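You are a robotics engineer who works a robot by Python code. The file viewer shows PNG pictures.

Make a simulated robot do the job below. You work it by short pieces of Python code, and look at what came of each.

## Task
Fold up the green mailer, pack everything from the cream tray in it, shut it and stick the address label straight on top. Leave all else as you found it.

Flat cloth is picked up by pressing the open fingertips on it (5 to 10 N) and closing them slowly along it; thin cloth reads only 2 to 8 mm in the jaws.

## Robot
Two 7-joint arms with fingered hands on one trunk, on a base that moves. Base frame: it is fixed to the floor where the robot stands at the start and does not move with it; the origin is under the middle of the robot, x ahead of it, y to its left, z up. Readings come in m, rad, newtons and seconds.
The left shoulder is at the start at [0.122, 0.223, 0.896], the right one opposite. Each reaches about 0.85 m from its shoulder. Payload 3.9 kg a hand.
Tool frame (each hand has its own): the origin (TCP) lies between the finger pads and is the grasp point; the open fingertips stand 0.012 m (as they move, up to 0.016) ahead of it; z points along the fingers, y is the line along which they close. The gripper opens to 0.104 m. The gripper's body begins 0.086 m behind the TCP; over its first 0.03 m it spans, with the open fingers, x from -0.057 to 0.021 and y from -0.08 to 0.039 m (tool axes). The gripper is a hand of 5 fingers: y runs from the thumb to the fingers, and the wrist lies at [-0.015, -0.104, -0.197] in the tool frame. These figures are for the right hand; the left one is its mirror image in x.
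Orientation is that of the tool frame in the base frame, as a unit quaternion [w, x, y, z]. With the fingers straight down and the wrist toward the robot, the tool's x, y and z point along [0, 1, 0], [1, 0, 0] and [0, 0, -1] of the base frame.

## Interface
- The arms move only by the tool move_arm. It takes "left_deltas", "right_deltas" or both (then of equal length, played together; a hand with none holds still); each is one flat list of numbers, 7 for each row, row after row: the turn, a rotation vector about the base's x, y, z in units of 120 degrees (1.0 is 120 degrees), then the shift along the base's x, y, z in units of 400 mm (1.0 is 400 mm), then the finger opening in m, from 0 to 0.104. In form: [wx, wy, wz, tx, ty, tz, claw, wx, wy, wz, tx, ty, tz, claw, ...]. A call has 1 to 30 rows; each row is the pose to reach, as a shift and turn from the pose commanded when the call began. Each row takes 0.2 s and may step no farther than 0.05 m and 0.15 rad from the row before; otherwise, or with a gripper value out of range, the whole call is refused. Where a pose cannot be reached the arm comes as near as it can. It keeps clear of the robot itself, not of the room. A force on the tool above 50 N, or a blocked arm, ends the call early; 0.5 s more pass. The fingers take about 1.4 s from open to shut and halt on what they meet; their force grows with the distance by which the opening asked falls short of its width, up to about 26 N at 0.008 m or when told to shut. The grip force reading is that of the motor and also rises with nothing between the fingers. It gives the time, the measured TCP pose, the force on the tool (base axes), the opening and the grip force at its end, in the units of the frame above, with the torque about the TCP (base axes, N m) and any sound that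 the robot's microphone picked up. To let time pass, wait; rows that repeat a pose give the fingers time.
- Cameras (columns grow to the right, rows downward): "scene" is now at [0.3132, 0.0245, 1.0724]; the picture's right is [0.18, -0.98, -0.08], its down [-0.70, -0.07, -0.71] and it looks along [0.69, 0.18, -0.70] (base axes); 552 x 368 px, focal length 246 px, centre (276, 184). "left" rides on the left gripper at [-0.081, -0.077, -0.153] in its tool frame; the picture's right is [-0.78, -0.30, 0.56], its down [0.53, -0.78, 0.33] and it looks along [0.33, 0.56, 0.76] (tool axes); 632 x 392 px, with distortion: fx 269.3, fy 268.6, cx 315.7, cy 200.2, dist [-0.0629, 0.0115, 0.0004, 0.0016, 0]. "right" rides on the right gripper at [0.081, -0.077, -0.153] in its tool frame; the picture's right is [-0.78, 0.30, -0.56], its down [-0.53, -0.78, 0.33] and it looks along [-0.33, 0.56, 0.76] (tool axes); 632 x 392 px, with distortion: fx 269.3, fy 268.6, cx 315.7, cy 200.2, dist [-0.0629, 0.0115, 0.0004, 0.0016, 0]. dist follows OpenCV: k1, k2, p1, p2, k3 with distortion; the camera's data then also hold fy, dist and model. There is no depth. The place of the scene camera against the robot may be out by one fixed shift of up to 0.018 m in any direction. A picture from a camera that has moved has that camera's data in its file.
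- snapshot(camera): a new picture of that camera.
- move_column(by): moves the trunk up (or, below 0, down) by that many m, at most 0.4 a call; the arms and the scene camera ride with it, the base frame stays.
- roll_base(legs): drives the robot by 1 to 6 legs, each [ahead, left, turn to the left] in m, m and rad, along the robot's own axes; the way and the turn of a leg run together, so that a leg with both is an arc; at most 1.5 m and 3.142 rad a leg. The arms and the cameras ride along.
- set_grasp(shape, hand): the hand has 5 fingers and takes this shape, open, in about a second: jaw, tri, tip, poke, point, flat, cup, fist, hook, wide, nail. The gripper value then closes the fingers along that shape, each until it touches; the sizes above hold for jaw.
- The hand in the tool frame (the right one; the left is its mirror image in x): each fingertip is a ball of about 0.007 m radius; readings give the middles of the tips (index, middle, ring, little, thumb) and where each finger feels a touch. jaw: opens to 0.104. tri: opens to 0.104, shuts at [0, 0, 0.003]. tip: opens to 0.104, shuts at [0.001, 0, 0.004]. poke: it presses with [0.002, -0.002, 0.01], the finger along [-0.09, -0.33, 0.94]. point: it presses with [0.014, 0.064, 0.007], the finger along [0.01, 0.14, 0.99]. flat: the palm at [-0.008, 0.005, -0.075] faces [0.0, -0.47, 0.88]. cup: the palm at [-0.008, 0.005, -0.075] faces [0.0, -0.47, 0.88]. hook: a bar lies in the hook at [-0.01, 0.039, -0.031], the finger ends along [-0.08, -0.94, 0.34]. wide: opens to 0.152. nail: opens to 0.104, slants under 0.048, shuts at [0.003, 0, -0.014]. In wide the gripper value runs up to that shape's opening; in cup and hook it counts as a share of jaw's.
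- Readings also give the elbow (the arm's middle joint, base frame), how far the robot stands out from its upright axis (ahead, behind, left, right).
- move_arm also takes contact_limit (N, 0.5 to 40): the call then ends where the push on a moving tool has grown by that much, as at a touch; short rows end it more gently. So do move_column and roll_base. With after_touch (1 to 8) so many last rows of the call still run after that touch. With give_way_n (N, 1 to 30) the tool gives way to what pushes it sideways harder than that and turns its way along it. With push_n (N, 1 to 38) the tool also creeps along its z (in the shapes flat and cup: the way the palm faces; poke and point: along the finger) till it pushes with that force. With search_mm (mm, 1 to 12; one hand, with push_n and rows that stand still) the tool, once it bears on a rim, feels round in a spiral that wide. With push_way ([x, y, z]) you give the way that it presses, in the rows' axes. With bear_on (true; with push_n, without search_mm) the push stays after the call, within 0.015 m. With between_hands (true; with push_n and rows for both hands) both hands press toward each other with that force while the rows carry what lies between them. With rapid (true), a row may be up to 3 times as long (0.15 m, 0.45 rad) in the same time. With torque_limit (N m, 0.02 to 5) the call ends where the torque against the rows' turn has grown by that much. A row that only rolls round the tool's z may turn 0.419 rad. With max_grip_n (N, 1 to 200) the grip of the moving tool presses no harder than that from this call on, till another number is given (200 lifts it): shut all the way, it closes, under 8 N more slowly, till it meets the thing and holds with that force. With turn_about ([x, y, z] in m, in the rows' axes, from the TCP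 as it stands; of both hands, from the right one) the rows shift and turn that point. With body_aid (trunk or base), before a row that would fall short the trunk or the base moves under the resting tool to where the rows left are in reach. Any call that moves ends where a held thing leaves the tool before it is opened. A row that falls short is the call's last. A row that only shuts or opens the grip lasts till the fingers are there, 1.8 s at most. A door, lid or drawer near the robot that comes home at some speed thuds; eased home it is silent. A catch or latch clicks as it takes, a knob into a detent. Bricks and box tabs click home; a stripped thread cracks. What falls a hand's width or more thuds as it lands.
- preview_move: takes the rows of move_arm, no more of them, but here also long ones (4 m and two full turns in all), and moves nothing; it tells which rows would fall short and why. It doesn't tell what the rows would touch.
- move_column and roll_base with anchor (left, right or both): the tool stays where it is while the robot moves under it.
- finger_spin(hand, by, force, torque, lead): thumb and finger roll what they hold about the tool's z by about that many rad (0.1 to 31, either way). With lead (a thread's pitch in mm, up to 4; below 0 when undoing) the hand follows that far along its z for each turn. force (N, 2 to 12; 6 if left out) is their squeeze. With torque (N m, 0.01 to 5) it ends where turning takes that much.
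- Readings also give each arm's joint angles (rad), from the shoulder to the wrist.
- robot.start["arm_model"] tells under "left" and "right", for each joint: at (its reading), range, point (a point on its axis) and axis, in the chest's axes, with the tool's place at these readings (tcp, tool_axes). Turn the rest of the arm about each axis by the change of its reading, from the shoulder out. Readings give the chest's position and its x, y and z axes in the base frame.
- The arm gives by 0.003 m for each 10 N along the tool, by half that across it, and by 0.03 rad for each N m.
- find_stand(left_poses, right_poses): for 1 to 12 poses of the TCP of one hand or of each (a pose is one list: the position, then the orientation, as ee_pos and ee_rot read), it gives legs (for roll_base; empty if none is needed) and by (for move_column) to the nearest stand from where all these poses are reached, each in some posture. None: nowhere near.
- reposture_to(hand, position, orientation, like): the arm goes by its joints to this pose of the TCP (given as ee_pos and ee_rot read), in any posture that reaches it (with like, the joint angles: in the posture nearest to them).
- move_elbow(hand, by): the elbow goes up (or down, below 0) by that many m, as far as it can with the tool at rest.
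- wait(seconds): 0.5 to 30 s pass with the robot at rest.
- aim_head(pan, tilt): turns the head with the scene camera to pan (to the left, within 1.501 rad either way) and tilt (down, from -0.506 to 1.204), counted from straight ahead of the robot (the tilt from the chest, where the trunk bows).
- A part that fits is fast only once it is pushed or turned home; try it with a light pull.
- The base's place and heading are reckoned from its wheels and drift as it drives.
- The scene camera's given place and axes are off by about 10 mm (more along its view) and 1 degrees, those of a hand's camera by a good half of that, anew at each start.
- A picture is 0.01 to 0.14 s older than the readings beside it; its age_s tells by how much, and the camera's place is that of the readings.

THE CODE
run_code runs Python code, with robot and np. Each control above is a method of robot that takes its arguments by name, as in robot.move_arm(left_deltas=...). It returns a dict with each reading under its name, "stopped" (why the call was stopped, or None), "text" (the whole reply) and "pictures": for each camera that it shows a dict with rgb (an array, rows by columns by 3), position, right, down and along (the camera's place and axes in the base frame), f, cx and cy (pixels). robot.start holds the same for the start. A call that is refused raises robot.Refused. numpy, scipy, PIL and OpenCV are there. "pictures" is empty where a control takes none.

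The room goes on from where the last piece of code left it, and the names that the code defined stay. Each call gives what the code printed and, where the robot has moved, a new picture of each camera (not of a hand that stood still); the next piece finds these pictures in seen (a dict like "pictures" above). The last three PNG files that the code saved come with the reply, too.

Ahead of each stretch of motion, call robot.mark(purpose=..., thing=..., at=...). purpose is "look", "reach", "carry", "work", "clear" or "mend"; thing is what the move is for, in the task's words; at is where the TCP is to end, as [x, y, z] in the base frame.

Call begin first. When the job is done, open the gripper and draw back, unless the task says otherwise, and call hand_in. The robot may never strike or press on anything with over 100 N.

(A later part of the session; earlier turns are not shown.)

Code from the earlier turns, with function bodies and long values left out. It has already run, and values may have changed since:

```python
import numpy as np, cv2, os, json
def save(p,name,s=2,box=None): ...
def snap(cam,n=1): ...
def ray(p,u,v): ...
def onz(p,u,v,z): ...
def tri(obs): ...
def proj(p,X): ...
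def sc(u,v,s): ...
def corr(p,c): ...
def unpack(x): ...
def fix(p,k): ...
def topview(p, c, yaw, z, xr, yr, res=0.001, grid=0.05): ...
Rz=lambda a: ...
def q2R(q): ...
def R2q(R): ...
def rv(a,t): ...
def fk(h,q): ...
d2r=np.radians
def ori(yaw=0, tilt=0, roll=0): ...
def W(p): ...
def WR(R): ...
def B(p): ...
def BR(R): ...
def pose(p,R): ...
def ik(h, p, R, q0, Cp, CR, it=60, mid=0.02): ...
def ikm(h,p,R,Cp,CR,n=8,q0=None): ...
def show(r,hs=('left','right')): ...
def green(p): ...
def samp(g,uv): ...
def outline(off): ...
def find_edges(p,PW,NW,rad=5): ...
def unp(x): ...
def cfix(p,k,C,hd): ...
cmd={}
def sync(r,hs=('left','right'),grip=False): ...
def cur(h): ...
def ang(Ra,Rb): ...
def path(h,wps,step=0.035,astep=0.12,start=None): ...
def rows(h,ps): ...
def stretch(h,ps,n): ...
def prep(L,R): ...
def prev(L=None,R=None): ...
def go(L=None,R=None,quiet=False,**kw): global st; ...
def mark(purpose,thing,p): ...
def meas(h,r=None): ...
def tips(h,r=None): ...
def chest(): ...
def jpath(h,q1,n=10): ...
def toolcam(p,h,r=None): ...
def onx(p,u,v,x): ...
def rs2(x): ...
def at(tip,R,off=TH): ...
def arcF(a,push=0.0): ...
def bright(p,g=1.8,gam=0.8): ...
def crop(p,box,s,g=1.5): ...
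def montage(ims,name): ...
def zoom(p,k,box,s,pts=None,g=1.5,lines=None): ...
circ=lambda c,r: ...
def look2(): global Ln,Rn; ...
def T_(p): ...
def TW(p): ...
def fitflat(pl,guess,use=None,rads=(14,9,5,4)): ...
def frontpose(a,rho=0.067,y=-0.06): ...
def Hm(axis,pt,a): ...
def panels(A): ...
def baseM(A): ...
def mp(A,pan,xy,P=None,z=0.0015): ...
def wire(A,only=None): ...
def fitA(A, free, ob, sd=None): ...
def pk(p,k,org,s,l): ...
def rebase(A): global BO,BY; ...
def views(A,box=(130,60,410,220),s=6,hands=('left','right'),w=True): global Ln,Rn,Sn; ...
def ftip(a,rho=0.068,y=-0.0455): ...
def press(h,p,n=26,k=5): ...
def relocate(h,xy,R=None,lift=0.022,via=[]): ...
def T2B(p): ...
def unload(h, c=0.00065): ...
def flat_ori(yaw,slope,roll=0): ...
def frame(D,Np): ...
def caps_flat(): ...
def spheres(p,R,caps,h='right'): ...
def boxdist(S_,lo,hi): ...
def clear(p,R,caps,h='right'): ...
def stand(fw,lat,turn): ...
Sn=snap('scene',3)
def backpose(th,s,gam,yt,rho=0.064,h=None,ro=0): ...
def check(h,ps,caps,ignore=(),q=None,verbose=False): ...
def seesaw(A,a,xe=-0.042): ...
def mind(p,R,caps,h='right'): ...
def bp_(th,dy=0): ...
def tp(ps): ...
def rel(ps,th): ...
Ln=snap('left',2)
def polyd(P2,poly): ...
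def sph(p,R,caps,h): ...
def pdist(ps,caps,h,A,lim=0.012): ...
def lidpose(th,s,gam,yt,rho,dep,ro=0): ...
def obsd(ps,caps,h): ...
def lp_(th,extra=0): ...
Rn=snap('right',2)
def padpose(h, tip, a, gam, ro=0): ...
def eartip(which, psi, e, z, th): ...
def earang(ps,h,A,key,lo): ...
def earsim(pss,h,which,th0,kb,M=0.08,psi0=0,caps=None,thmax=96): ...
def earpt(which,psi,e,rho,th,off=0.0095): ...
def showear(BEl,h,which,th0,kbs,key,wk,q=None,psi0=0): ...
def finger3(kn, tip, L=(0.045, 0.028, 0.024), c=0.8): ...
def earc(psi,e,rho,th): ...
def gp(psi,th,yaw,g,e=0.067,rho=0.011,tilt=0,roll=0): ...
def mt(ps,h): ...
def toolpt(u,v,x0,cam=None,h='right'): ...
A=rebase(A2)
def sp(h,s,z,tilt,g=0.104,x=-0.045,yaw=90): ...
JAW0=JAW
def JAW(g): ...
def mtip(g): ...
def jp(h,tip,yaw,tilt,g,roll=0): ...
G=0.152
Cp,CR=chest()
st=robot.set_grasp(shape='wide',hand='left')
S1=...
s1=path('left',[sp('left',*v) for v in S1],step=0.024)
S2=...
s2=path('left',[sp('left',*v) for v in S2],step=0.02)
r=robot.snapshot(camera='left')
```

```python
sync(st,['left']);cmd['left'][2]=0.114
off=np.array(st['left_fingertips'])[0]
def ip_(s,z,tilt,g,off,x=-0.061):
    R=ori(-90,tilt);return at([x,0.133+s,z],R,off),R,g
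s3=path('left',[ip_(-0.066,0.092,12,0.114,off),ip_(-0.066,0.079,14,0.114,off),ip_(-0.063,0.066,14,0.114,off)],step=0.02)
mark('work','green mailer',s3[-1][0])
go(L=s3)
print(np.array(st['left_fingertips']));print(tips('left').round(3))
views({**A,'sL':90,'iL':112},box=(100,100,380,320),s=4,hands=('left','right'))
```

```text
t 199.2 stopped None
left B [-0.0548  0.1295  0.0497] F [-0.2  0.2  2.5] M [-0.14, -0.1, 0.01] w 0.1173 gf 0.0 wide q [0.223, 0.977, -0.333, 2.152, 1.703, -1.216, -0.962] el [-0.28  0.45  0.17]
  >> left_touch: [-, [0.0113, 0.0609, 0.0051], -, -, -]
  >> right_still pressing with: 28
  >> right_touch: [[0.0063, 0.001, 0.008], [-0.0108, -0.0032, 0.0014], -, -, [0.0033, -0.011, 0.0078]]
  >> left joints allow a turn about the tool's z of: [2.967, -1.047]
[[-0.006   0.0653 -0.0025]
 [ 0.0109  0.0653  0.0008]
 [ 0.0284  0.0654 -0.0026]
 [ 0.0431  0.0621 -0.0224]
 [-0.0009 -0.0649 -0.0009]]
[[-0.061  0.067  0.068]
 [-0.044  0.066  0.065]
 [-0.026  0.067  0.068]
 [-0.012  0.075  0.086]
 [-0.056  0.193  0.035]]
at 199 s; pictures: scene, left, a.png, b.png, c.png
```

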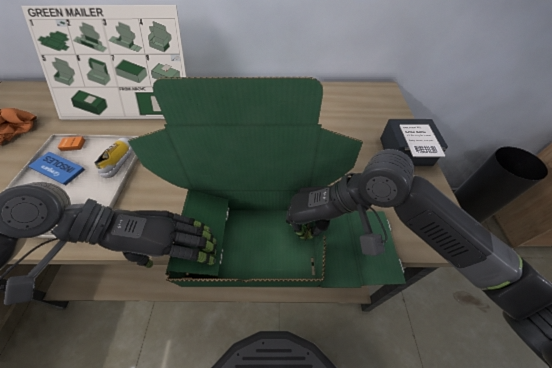

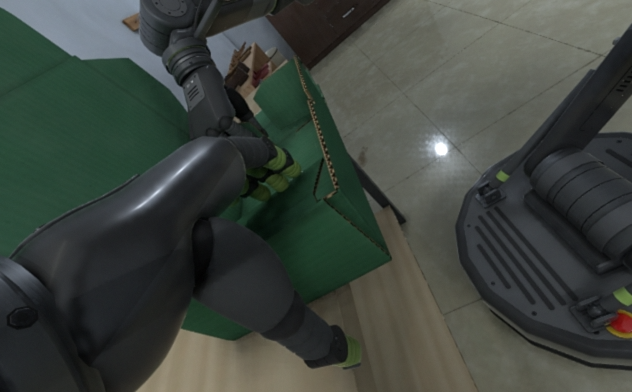

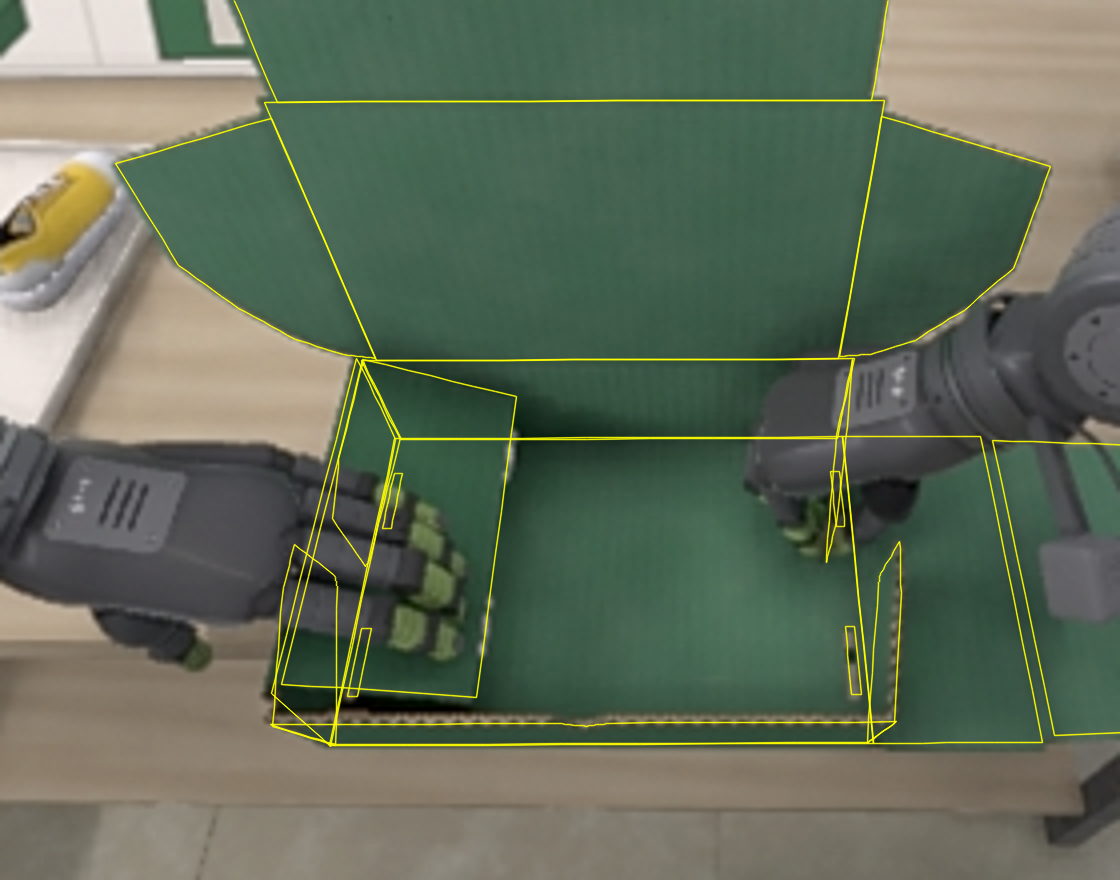

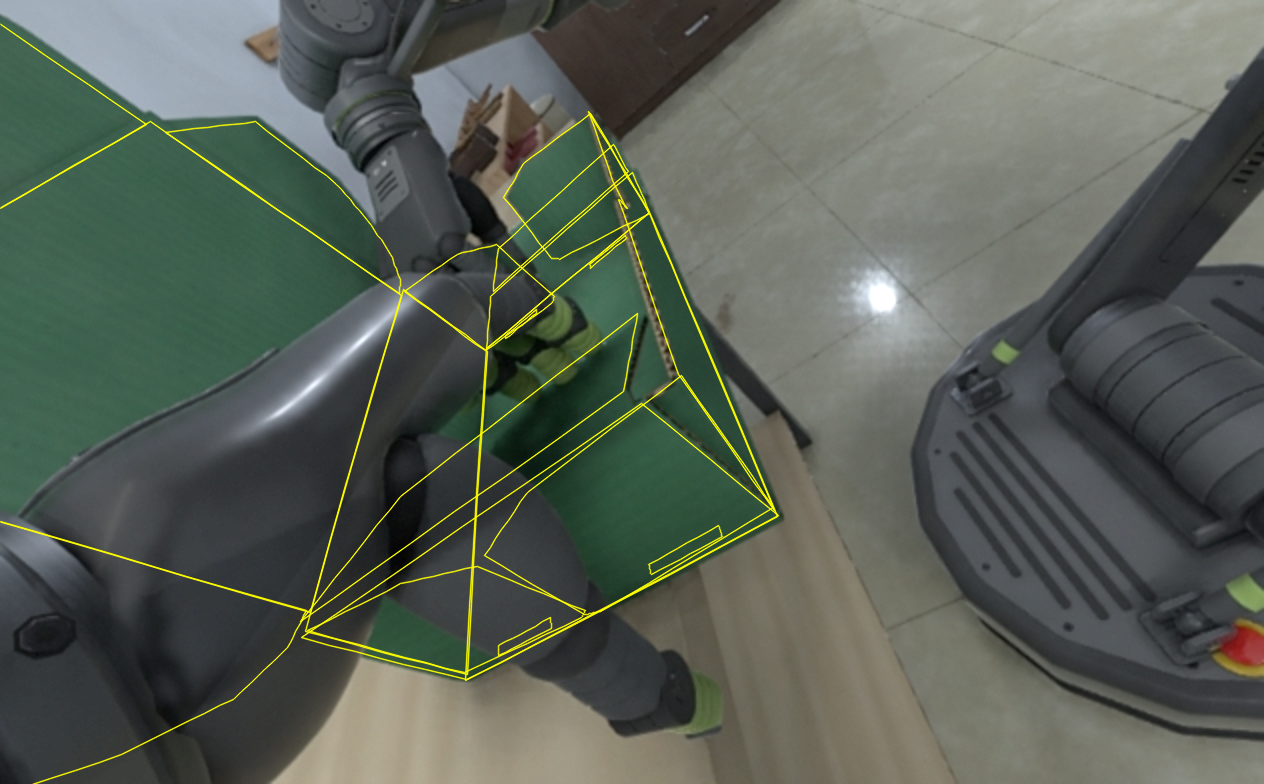

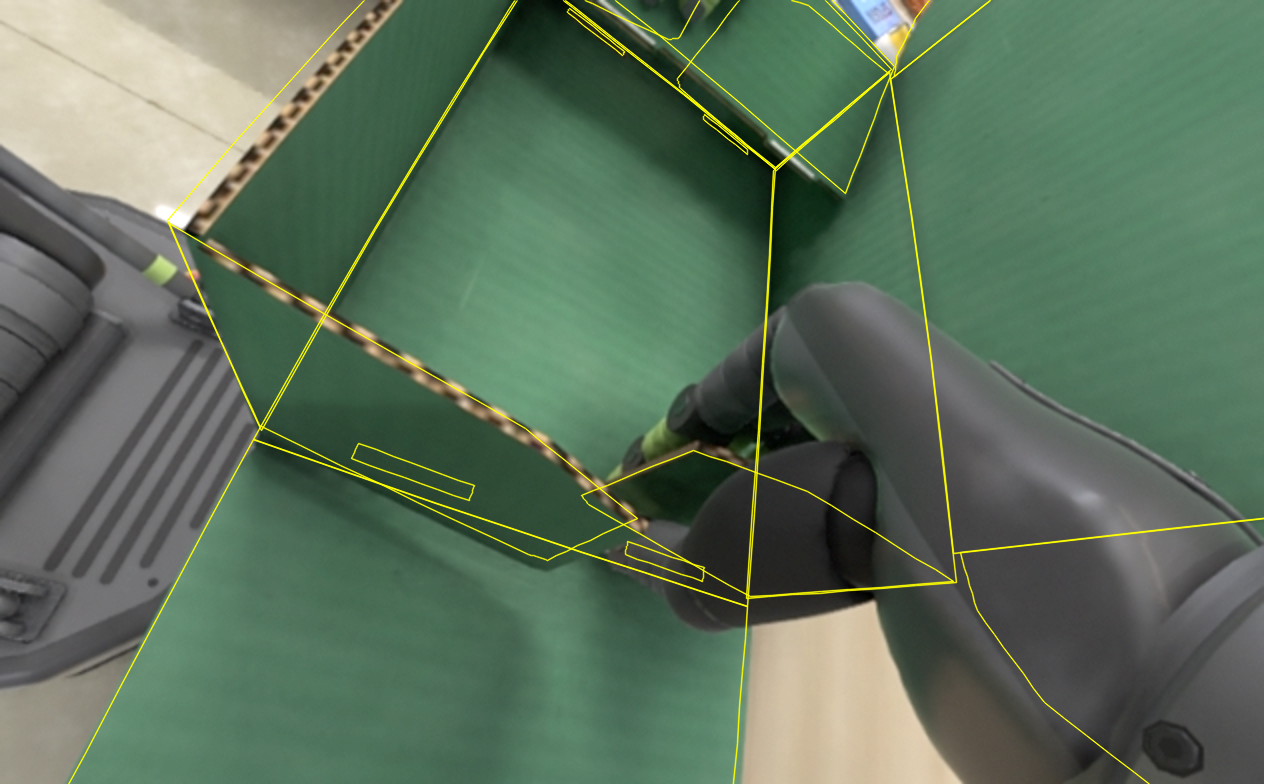

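```python
sync(st,['left']);p,R,g=cur('left');print(p)
mark('work','green mailer',[-0.055,0.13,0.03])
go(L=path('left',[(p+[0,-0.003,-0.002],ori(-90,11),0.102),(p+[0,-0.006,-0.003],ori(-90,8),0.088)]),max_grip_n=14)
print(np.array(st['left_fingertips']));print(tips('left').round(3))
```

```text
[-0.0548  0.1295  0.0497]
t 200.2 stopped None
left B [-0.0541  0.1227  0.0453] F [-0.6 -1.   1.6] M [-0.1, 0.0, -0.01] w 0.1012 gf 4.8 wide q [0.318, 0.949, -0.422, 2.187, 1.58, -1.271, -0.833] el [-0.27  0.44  0.17]
  >> left_touch: [[-0.0057, 0.0578, 0.0061], -, -, -, -]
  >> right_still pressing with: 28
  >> right_touch: [[0.0071, 0.0012, 0.0077], [-0.0106, -0.0032, 0.0023], -, -, [0.0047, -0.0115, 0.0082]]
  >> left joints allow a turn about the tool's z of: [3.142, -0.873]
[[-0.0064  0.0614  0.0017]
 [ 0.0108  0.0635  0.0012]
 [ 0.0284  0.0619 -0.0012]
 [ 0.0427  0.0528 -0.0168]
 [-0.0015 -0.0501  0.0039]]
[[-0.06   0.062  0.052]
 [-0.043  0.06   0.053]
 [-0.026  0.062  0.055]
 [-0.011  0.073  0.069]
 [-0.056  0.172  0.034]]
at 200 s; pictures: scene, left
```

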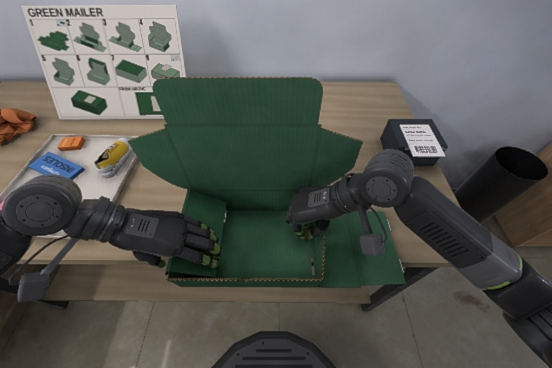

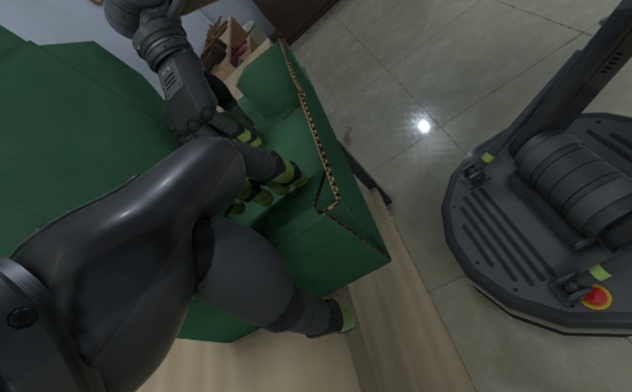

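```python
st=robot.wait(seconds=0.5);show(st,['left'])
print(np.array(st['left_fingertips']));print(tips('left').round(3))
views({**A,'sL':90,'iL':120,'f':82},box=(100,100,380,320),s=4,hands=('left','right'))
```

```text
t 202.8 stopped None
left B [-0.0542  0.1225  0.0451] F [-0.1 -1.9  0.8] M [-0.04, 0.01, 0.03] w 0.0988 gf 4.9 wide q [0.318, 0.949, -0.422, 2.189, 1.578, -1.271, -0.833] el [-0.27  0.44  0.17]
  >> left_mean force: [0.57, -1.51, 1.13]
  >> left_touch: [[-0.0064, 0.0527, 0.0068], -, -, -, -]
  >> right_mean force: [-0.79, -3.97, 28.52]
  >> right_still pressing with: 28
  >> right_touch: [[0.0071, 0.0005, 0.0083], [-0.0109, -0.002, 0.0021], -, -, [0.0044, -0.0114, 0.0088]]
[[-0.0062  0.0569  0.0033]
 [ 0.0108  0.0613  0.0017]
 [ 0.0287  0.0582  0.0006]
 [ 0.0427  0.0528 -0.0168]
 [-0.0009 -0.0449  0.0052]]
[[-0.06   0.066  0.05 ]
 [-0.043  0.062  0.052]
 [-0.025  0.065  0.053]
 [-0.011  0.073  0.069]
 [-0.055  0.166  0.034]]
at 206 s; pictures: scene, a.png, b.png, c.png
```

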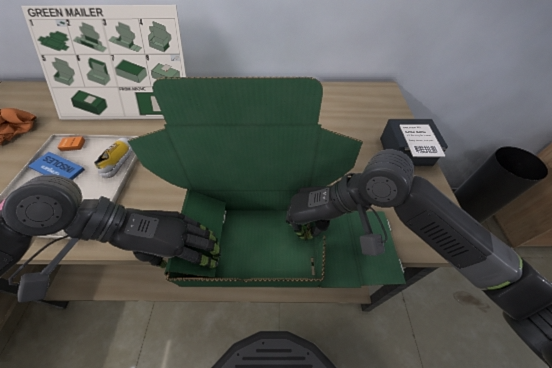

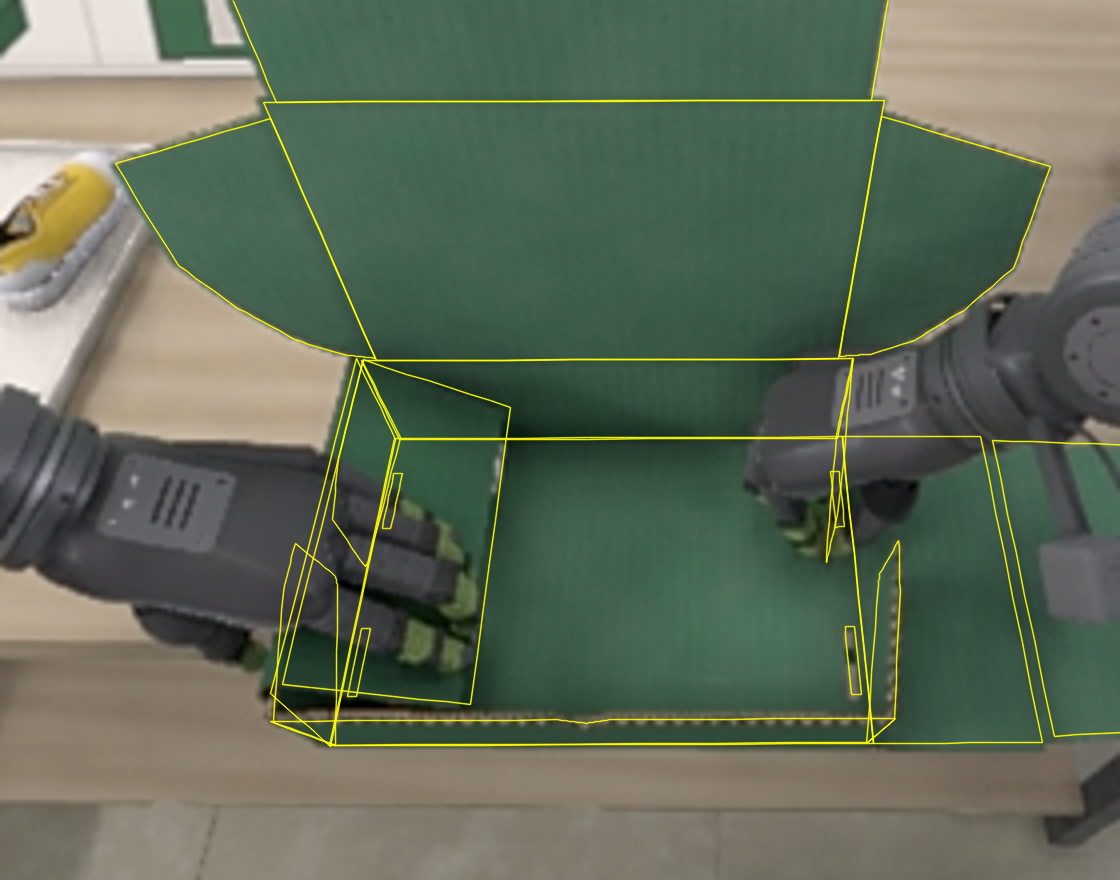

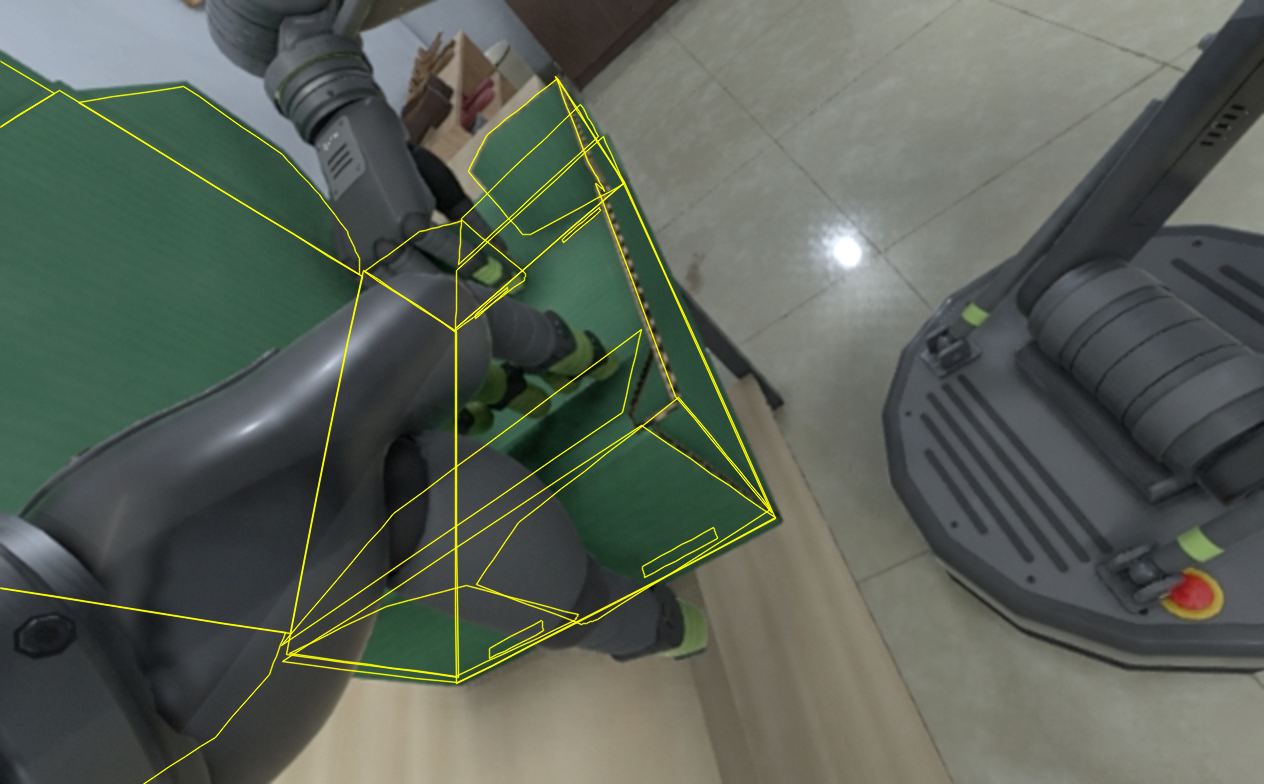

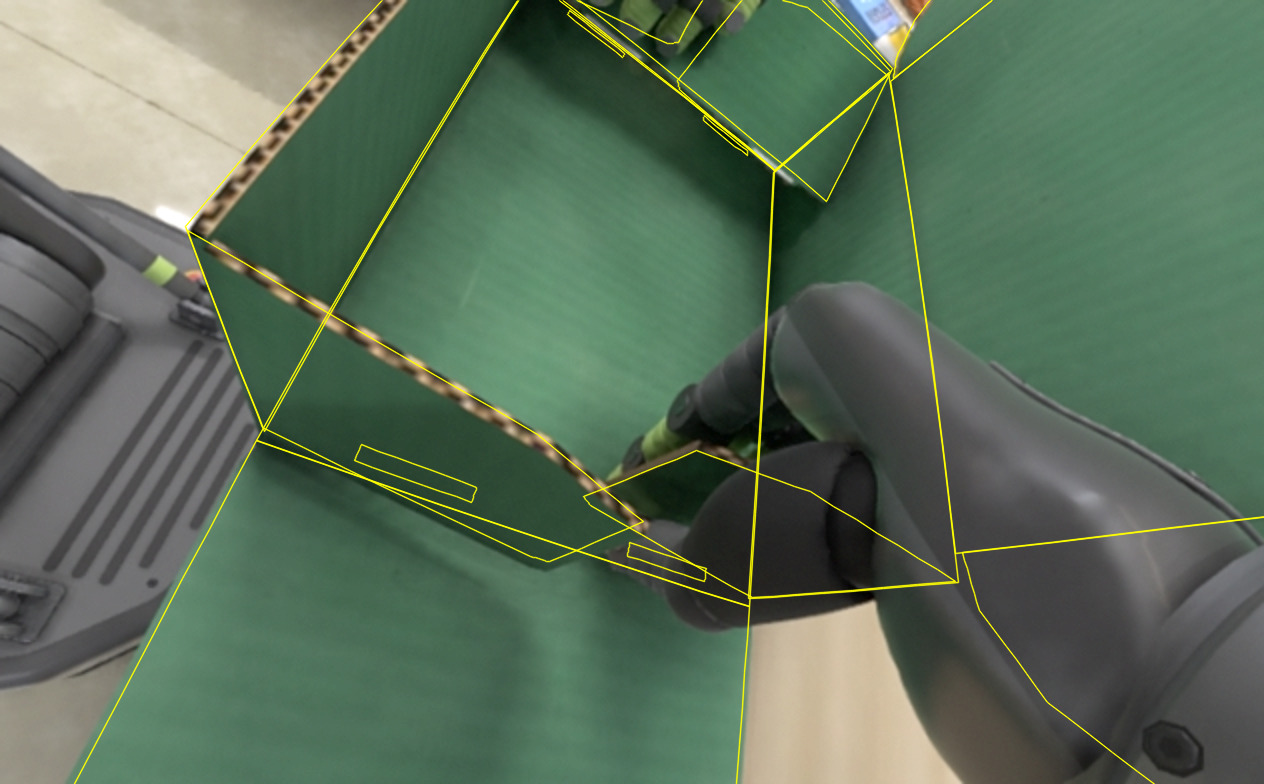

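```python
sync(st,['left']);p,R,g=cur('left')
go(L=path('left',[([-0.054,0.1215,0.043],ori(-90,6),0.074),([-0.054,0.121,0.040],ori(-90,4),0.061),([-0.054,0.121,0.036],ori(-90,3),0.048),(None,None,None),(None,None,None)]),max_grip_n=26)
print(np.array(st['left_fingertips']));print(tips('left').round(3))
views({**A,'sL':90,'iL':148,'f':82},box=(100,100,380,320),s=4,hands=('left','right'))
```

```text
t 208.6 stopped None
left B [-0.054   0.1211  0.0375] F [-0.2 -0.1  2. ] M [-0.09, -0.01, -0.04] w 0.0988 gf 5.0 wide q [0.38, 0.922, -0.494, 2.203, 1.477, -1.328, -0.754] el [-0.25  0.44  0.16]
  >> left_mean force: [-0.16, -0.44, 1.83]
  >> left_touch: [[-0.0059, 0.051, 0.0075], -, -, -, -]
  >> right_mean force: [-1.18, -4.43, 28.24]
  >> right_still pressing with: 28
  >> right_touch: [[0.007, 0.0017, 0.0077], [-0.011, -0.0038, 0.002], -, -, [0.0044, -0.0107, 0.0076]]
  >> left joints allow a turn about the tool's z of: [3.316, -0.873]
[[-0.0061  0.0549  0.0048]
 [ 0.0108  0.0613  0.0017]
 [ 0.0287  0.0582  0.0006]
 [ 0.0427  0.0528 -0.0168]
 [-0.0009 -0.0449  0.0052]]
[[-0.06   0.066  0.035]
 [-0.043  0.06   0.039]
 [-0.025  0.063  0.04 ]
 [-0.011  0.069  0.057]
 [-0.055  0.166  0.03 ]]
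at 211 s; pictures: scene, left, a.png, b.png, c.png
```

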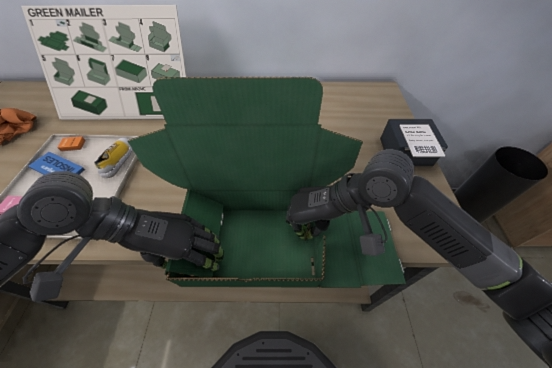

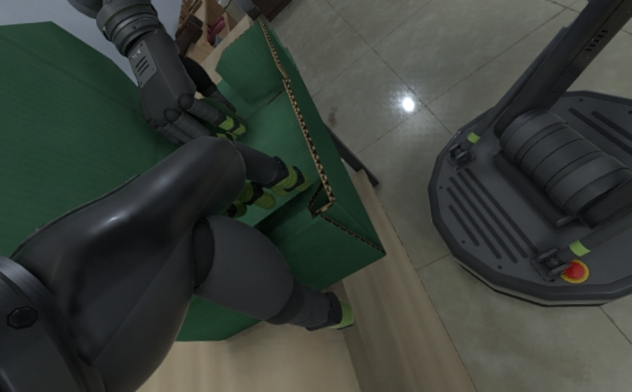

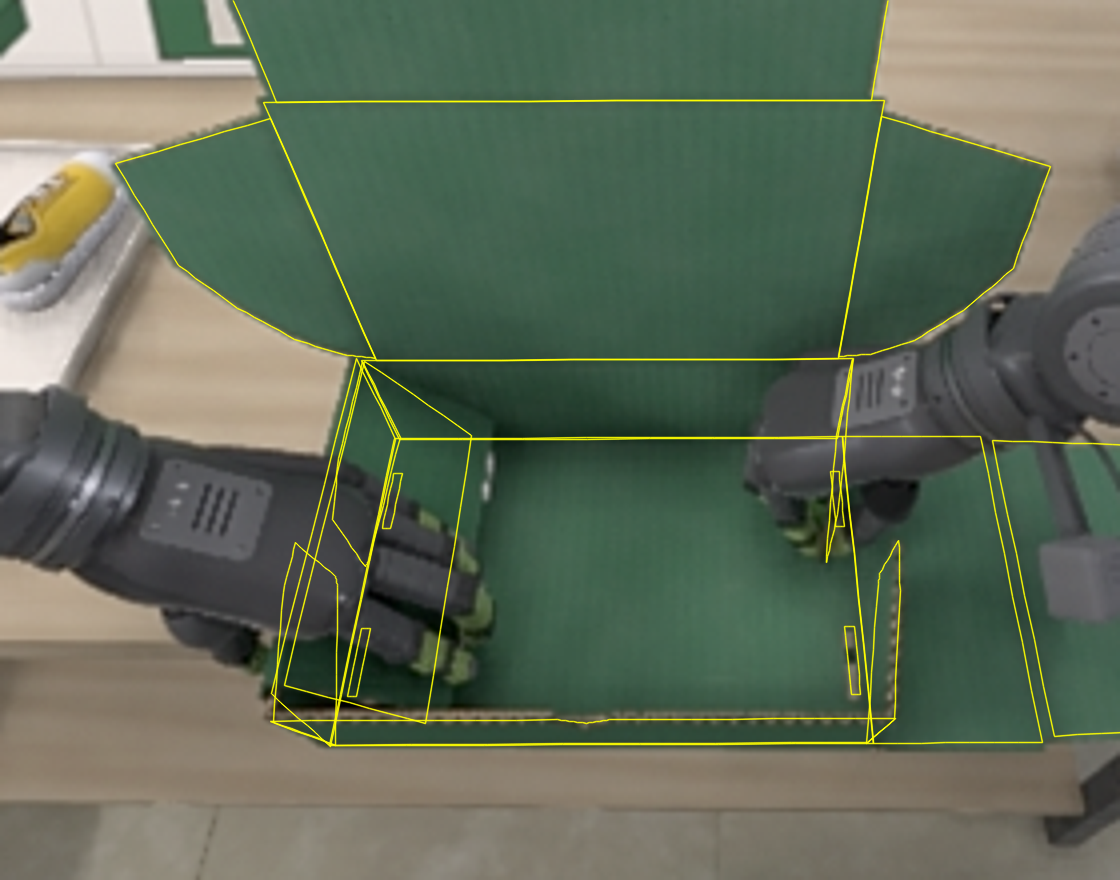

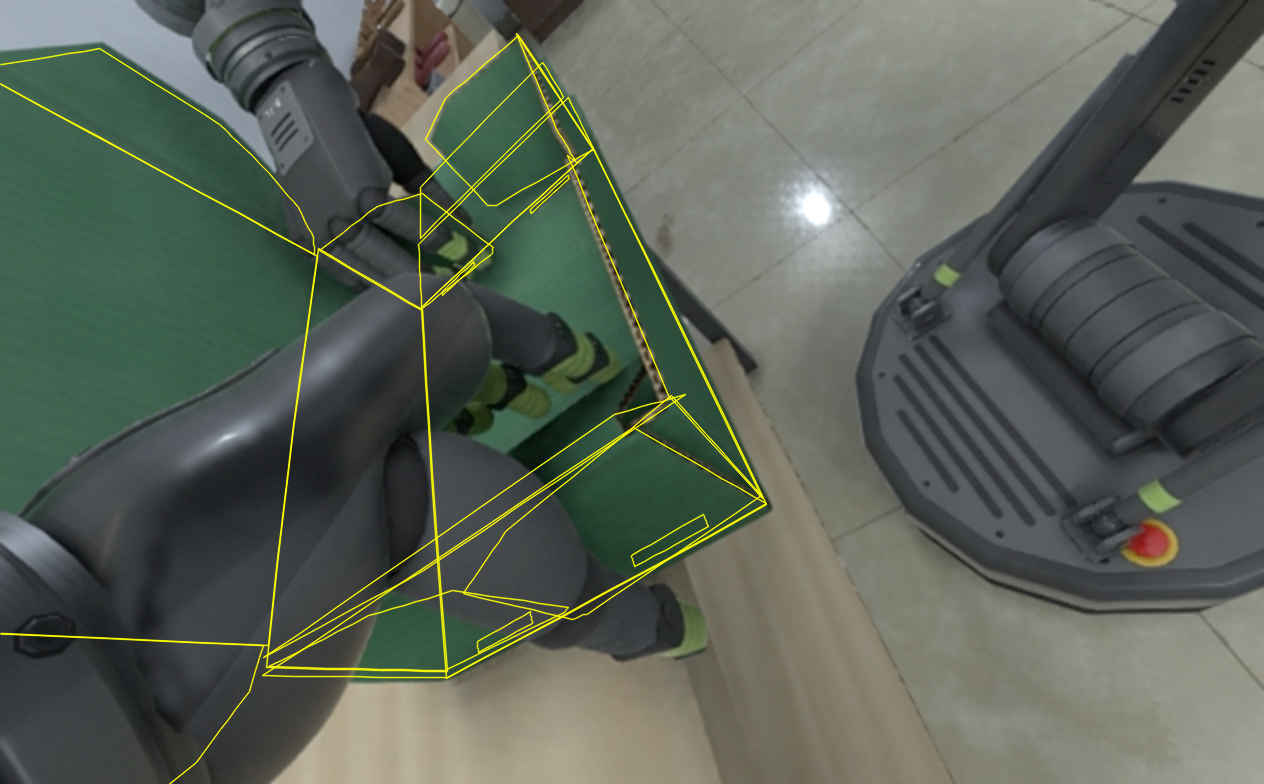

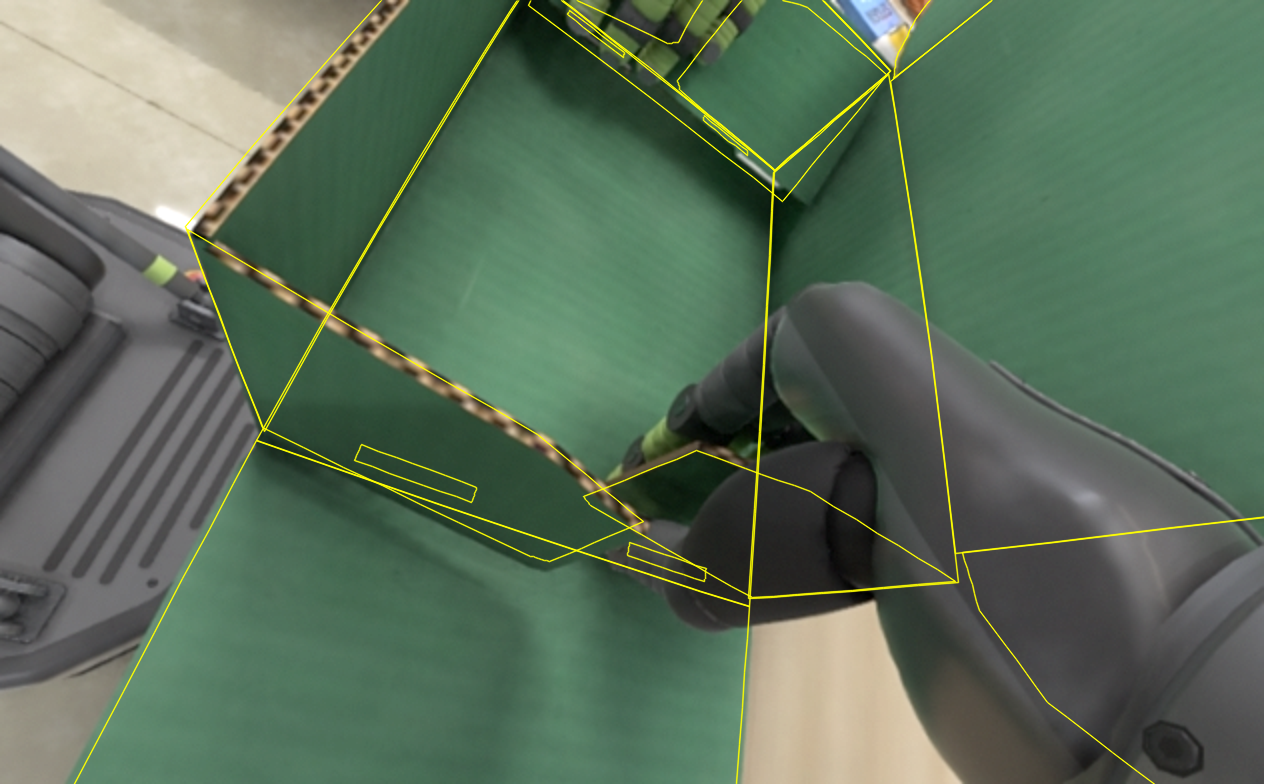

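```python
sync(st,['left']);cmd['left'][2]=0.099
Rr=ori(-90,9);pp=np.array([-0.054,0.127,0.0345])
mark('work','green mailer',pp)
go(L=[(0.5*(pp+cur('left')[0]),ori(-90,6),0.104),(pp,Rr,0.105)],max_grip_n=200)
print(np.array(st['left_fingertips']));print(tips('left').round(3))
if st.get('left_touch') is not None:
    go(L=[(pp,Rr,0.0)])
    print(np.array(st['left_fingertips']));print(tips('left').round(3))
views({**A,'sL':90,'iL':150,'f':82},box=(100,100,380,320),s=4,hands=('left','right'))
```

```text
t 212.5 stopped None
left B [-0.0559  0.1275  0.0343] F [ 0.1 -1.3  0.7] M [0.01, 0.01, 0.03] w 0.0982 gf 0.1 wide q [0.272, 0.963, -0.415, 2.166, 1.592, -1.236, -0.895] el [-0.27  0.45  0.16]
  >> left_touch: [[-0.0054, 0.0543, 0.0057], -, -, -, -]
  >> right_still pressing with: 28
  >> right_touch: [[0.006, 0.002, 0.0075], [-0.0112, -0.0023, 0.0022], -, -, [0.0038, -0.0105, 0.0082]]
  >> left joints allow a turn about the tool's z of: [3.142, -1.047]
[[-0.0059  0.0582  0.0029]
 [ 0.0102  0.0601  0.0027]
 [ 0.0273  0.0596 -0.0003]
 [ 0.0431  0.0569 -0.0188]
 [ 0.0001 -0.0593  0.0017]]
[[-0.062  0.07   0.04 ]
 [-0.046  0.068  0.041]
 [-0.029  0.069  0.044]
 [-0.013  0.074  0.062]
 [-0.056  0.186  0.023]]
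t 218.2 stopped None
left B [-0.0557  0.1274  0.0342] F [ 0.1 -2.2  0.7] M [0.0, 0.01, -0.03] w 0.0601 gf 4.9 wide q [0.276, 0.962, -0.417, 2.166, 1.588, -1.237, -0.894] el [-0.28  0.44  0.16]
  >> left_mean force: [0.51, -1.21, 0.79]
  >> left_touch: [[-0.0055, 0.0418, 0.0069], [0.0108, 0.0425, 0.0075], -, -, -]
  >> right_mean force: [-0.9, -4.12, 28.45]
  >> right_still pressing with: 28
  >> right_touch: [[0.007, 0.0017, 0.0079], [-0.011, -0.0018, 0.0018], -, -, [0.0037, -0.0115, 0.0078]]
  >> left joints allow a turn about the tool's z of: [3.142, -1.047]
[[-0.0059  0.0479  0.0034]
 [ 0.011   0.047   0.004 ]
 [ 0.0266  0.0486  0.0009]
 [ 0.0409  0.0413 -0.012 ]
 [ 0.0001 -0.0207  0.0021]]
[[-0.062  0.08   0.038]
 [-0.045  0.08   0.037]
 [-0.029  0.079  0.041]
 [-0.015  0.088  0.052]
 [-0.056  0.148  0.029]]
at 220 s; pictures: scene, left, a.png, b.png, c.png
```

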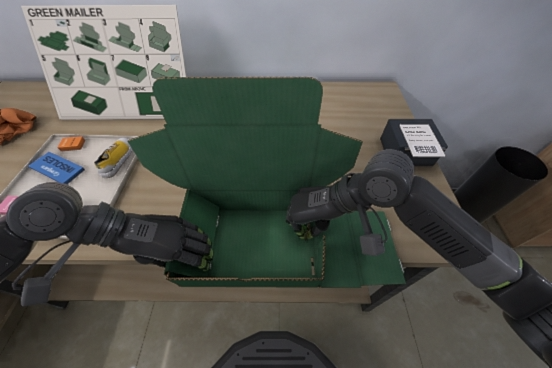

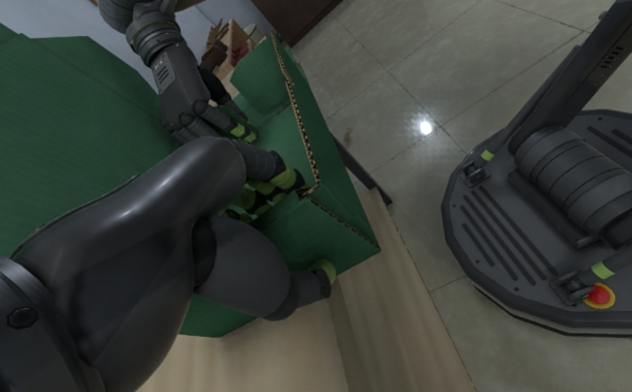

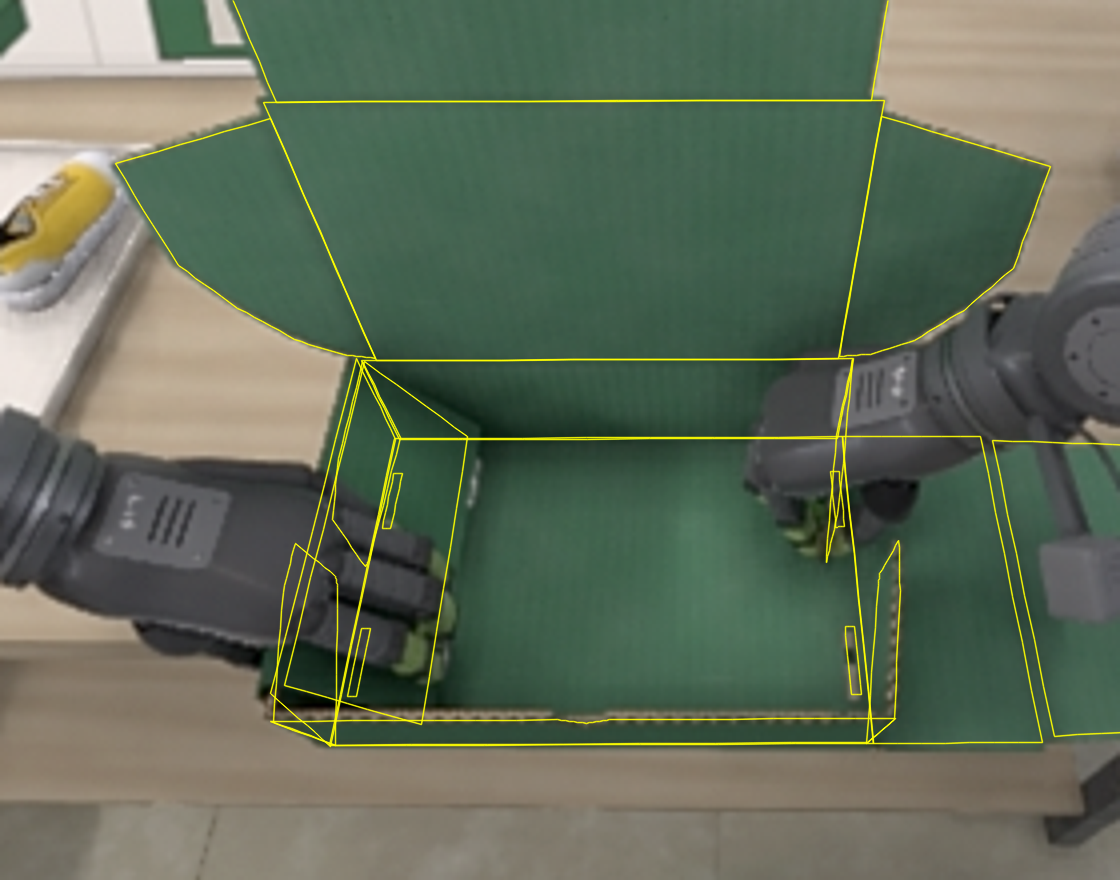

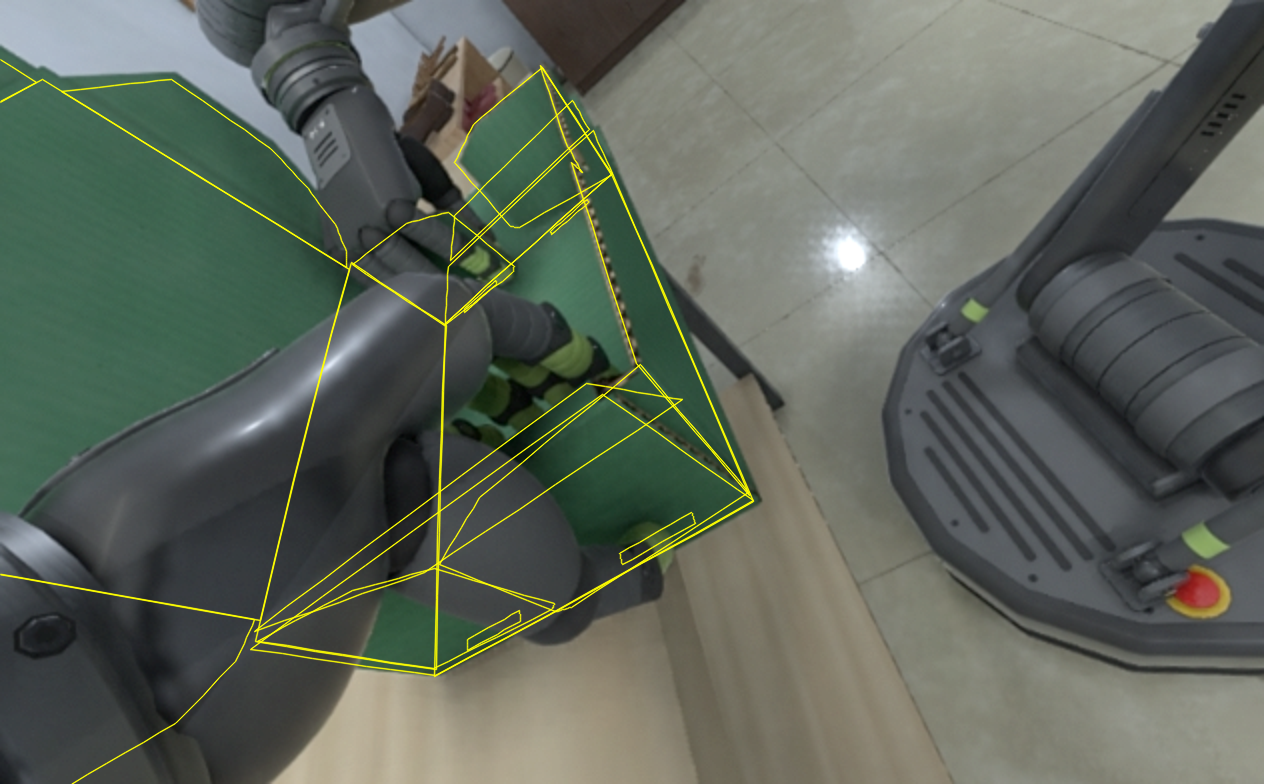

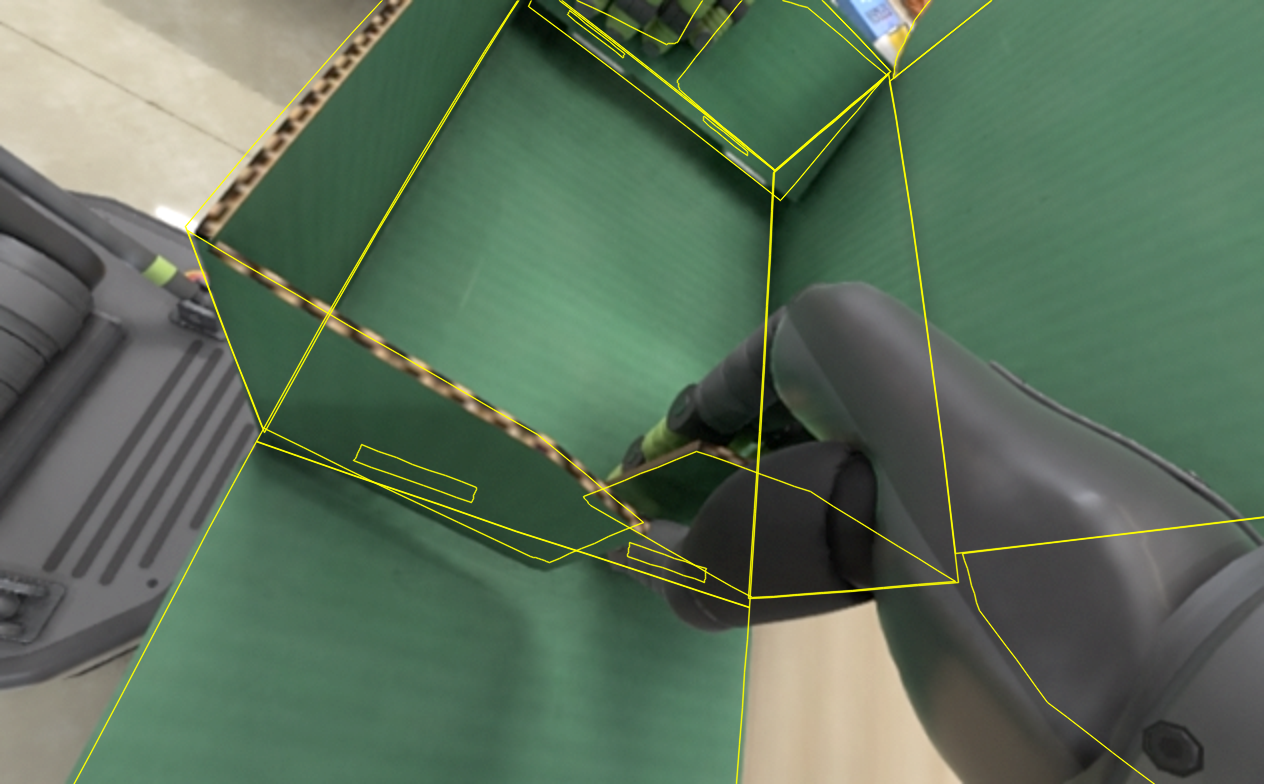

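```python
def CLAW(T):
    # capsules from measured tips (given as for the right hand)
    T=np.array(T);c=[];K=[(0.008,0.02,-0.07),(-0.011,0.02,-0.07),(-0.029,0.02,-0.07),(-0.046,0.02,-0.07)];sc=[1,1,0.95,0.75]
    for k,t,s_ in zip(K,T[:4],sc):
        s=np.clip((t[1]-0.007)/0.052,0,1);d=t+s_*np.array([0,0.006-0.002*s,-0.018]);p=t+s_*np.array([0,0.017-0.010*s,-0.041])
        c+=[(np.array(k),p,0.009),(p,d,0.008),(d,t,0.007)]
    g=2*(-T[4][1]-0.008);ip=np.array((0.002,-0.022-g*0.36,-0.024));mc=np.array((0.005,-0.036-g*0.19,-0.055))
    return c+[(ip,T[4],0.008),(mc,ip,0.010),(np.array((0.008,-0.035,-0.1)),mc,0.014)]+JAW0(0)[15:]
TL=np.array(st['left_fingertips']);CL=CLAW(TL*[-1,1,1])
ob=pk(Sn,'scene',(100,100),4,[(484,430,'iL',(0.0805,0.304)),(346,362,'sL',(0.087,0.2155)),(263,697,'sL',(-0.087,0.2155))])+pk(Rn,'right',(0,0),2,[(793,205,'iL',(0.0805,0.304))])+pk(Ln,'left',(0,0),2,[(612,402,'sL',(-0.087,0.2155))])
A2=fitA({**A,'sL':88,'iL':142,'f':82},['sL','iL'],ob)
print(pdist(meas('left'),CL,'left',A2,0.02))
def clawpose(th,dl,tl,rl=0):
    R=rv([1,0,0],d2r(tl))@ori(-90+dl,0,rl);return at(th,R,TL[4]),R,0.0
print(clawpose([0,0,0],0,-10)[1][:,2],ori(-90,9)[:,2])
```

```text
{'sL': 87.8955, 'iL': 140.909} res [-0.6 -0.5  1.2 -0.9  0.2 -0.8  0.4 -1.8 -3.7  0.5]
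{'feL': (2.9, 12.9, '-'), 'sL': (4.5, 12.9, '-'), 'iL': (-2.6, 5.9, '-')}
[ 0.     -0.1736 -0.9848] [ 0.     -0.1564 -0.9877]
at 220 s; pictures: none, as the robot has not moved
```

```python
def contact(ps,caps,h,A,pan):
    C,r,k=sph(ps[0],ps[1],caps,h);M,poly=panels(A)[pan];Mi=np.linalg.inv(baseM(A)@M);L=C@Mi[:3,:3].T+Mi[:3,3];L[:,2]-=0.00075
    d=np.hypot(polyd(L[:,:2],poly),L[:,2])-r-0.00075;d=np.where((L[:,2]>0)&(polyd(L[:,:2],poly)==0),-L[:,2]-r-0.00075,d);return d,C,k
Ac={**A,'sL':90,'iL':180,'f':84,'feL':90,'beL':90};res=[]
for dl in range(20,56,5):
  for tl in (0,8,16,24,32):
    for rl in (-15,0,15):
      for zt in (0.03,0.04,0.05,0.06):
        ps=clawpose([-0.068,0.1425,zt],dl,tl,rl)
        C,r,k=sph(ps[0],ps[1],CL,'left');th=(k>=12)&(k<15);sel=th&(C[:,2]<0.088)
        dy=(C[sel,1]-r[sel]).min()-0.1337;ps=(ps[0]-[0,dy,0],ps[1],0)
        C,r,k=sph(ps[0],ps[1],CL,'left');f=(k<12)&(C[:,2]<0.086)
        gap=0.1258-(C[f,1]+r[f]);i=gap.argmin()
        top=np.hypot(np.maximum(0,np.abs(C[:,1]-0.1297)-0.004),np.maximum(0,C[:,2]-0.085))-r;top=top[(C[:,2]>=0.086)].min()
        low=(C[:,2]-r)[k<12].min()
        if abs(gap[i])<0.005 and top>-0.001 and low>0.005: res.append((round(C[f][i,2],3),dl,tl,rl,zt,round(gap[i],4),round(k[f][i],1),round(C[f][i,0]+0.068,3),round(top,3),round(low,3),round(dy,3),ps))
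res.sort(key=lambda t:t[0])
for r_ in res[:16]:
    q,e,er,mg,el=ik('left',W(r_[-1][0]),WR(r_[-1][1]),st['left_joint angles'],Cp,CR,50);print([float(v) for v in r_[:-1]],round(e,3),round(mg,2))
```

```text
[0.032, 25.0, 32.0, -15.0, 0.05, 0.0038, 11.9, 0.065, -0.0, 0.009, -0.006] 0.0 0.26
[0.036, 30.0, 32.0, -15.0, 0.05, -0.0011, 11.9, 0.068, -0.0, 0.01, -0.006] 0.0 0.22
[0.039, 30.0, 24.0, 0.0, 0.04, 0.0037, 11.9, 0.066, 0.0, 0.006, -0.009] 0.0 0.09
[0.042, 35.0, 24.0, -15.0, 0.05, -0.0004, 11.9, 0.071, 0.0, 0.019, -0.002] 0.0 0.18
[0.042, 35.0, 24.0, 0.0, 0.04, -0.0027, 11.9, 0.069, 0.0, 0.008, -0.01] 0.0 0.07
[0.044, 30.0, 32.0, 0.0, 0.05, 0.0002, 11.9, 0.066, 0.0, 0.009, -0.012] 0.0 0.1
[0.046, 30.0, 32.0, -15.0, 0.06, 0.0, 11.9, 0.068, 0.0, 0.02, -0.005] 0.0 0.21
[0.046, 35.0, 16.0, 0.0, 0.04, 0.0039, 11.9, 0.069, 0.0, 0.015, -0.003] 0.0 0.06
[0.048, 40.0, 16.0, 0.0, 0.04, -0.0035, 11.9, 0.071, 0.0, 0.016, -0.004] 0.0 0.04
[0.051, 40.0, 8.0, 0.0, 0.04, 0.0001, 11.9, 0.071, 0.002, 0.024, 0.001] 0.0 0.04
[0.052, 30.0, 32.0, 15.0, 0.05, 0.0027, 11.9, 0.062, -0.0, 0.008, -0.017] 0.006 0.02
[0.052, 35.0, 24.0, 0.0, 0.05, -0.0004, 11.9, 0.069, 0.0, 0.018, -0.007] 0.0 0.06
[0.054, 30.0, 32.0, 0.0, 0.06, 0.0038, 11.9, 0.066, 0.0, 0.019, -0.008] 0.0 0.09
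[0.054, 35.0, 0.0, 0.0, 0.04, 0.0045, 11.9, 0.069, 0.004, 0.031, 0.001] 0.0 0.09
[0.054, 35.0, 32.0, 15.0, 0.05, -0.0035, 11.9, 0.065, -0.001, 0.009, -0.018] 0.007 0.02
[0.054, 40.0, 0.0, 0.0, 0.04, -0.0016, 11.9, 0.071, -0.001, 0.031, 0.001] 0.0 0.06
at 220 s; pictures: none, as the robot has not moved
```

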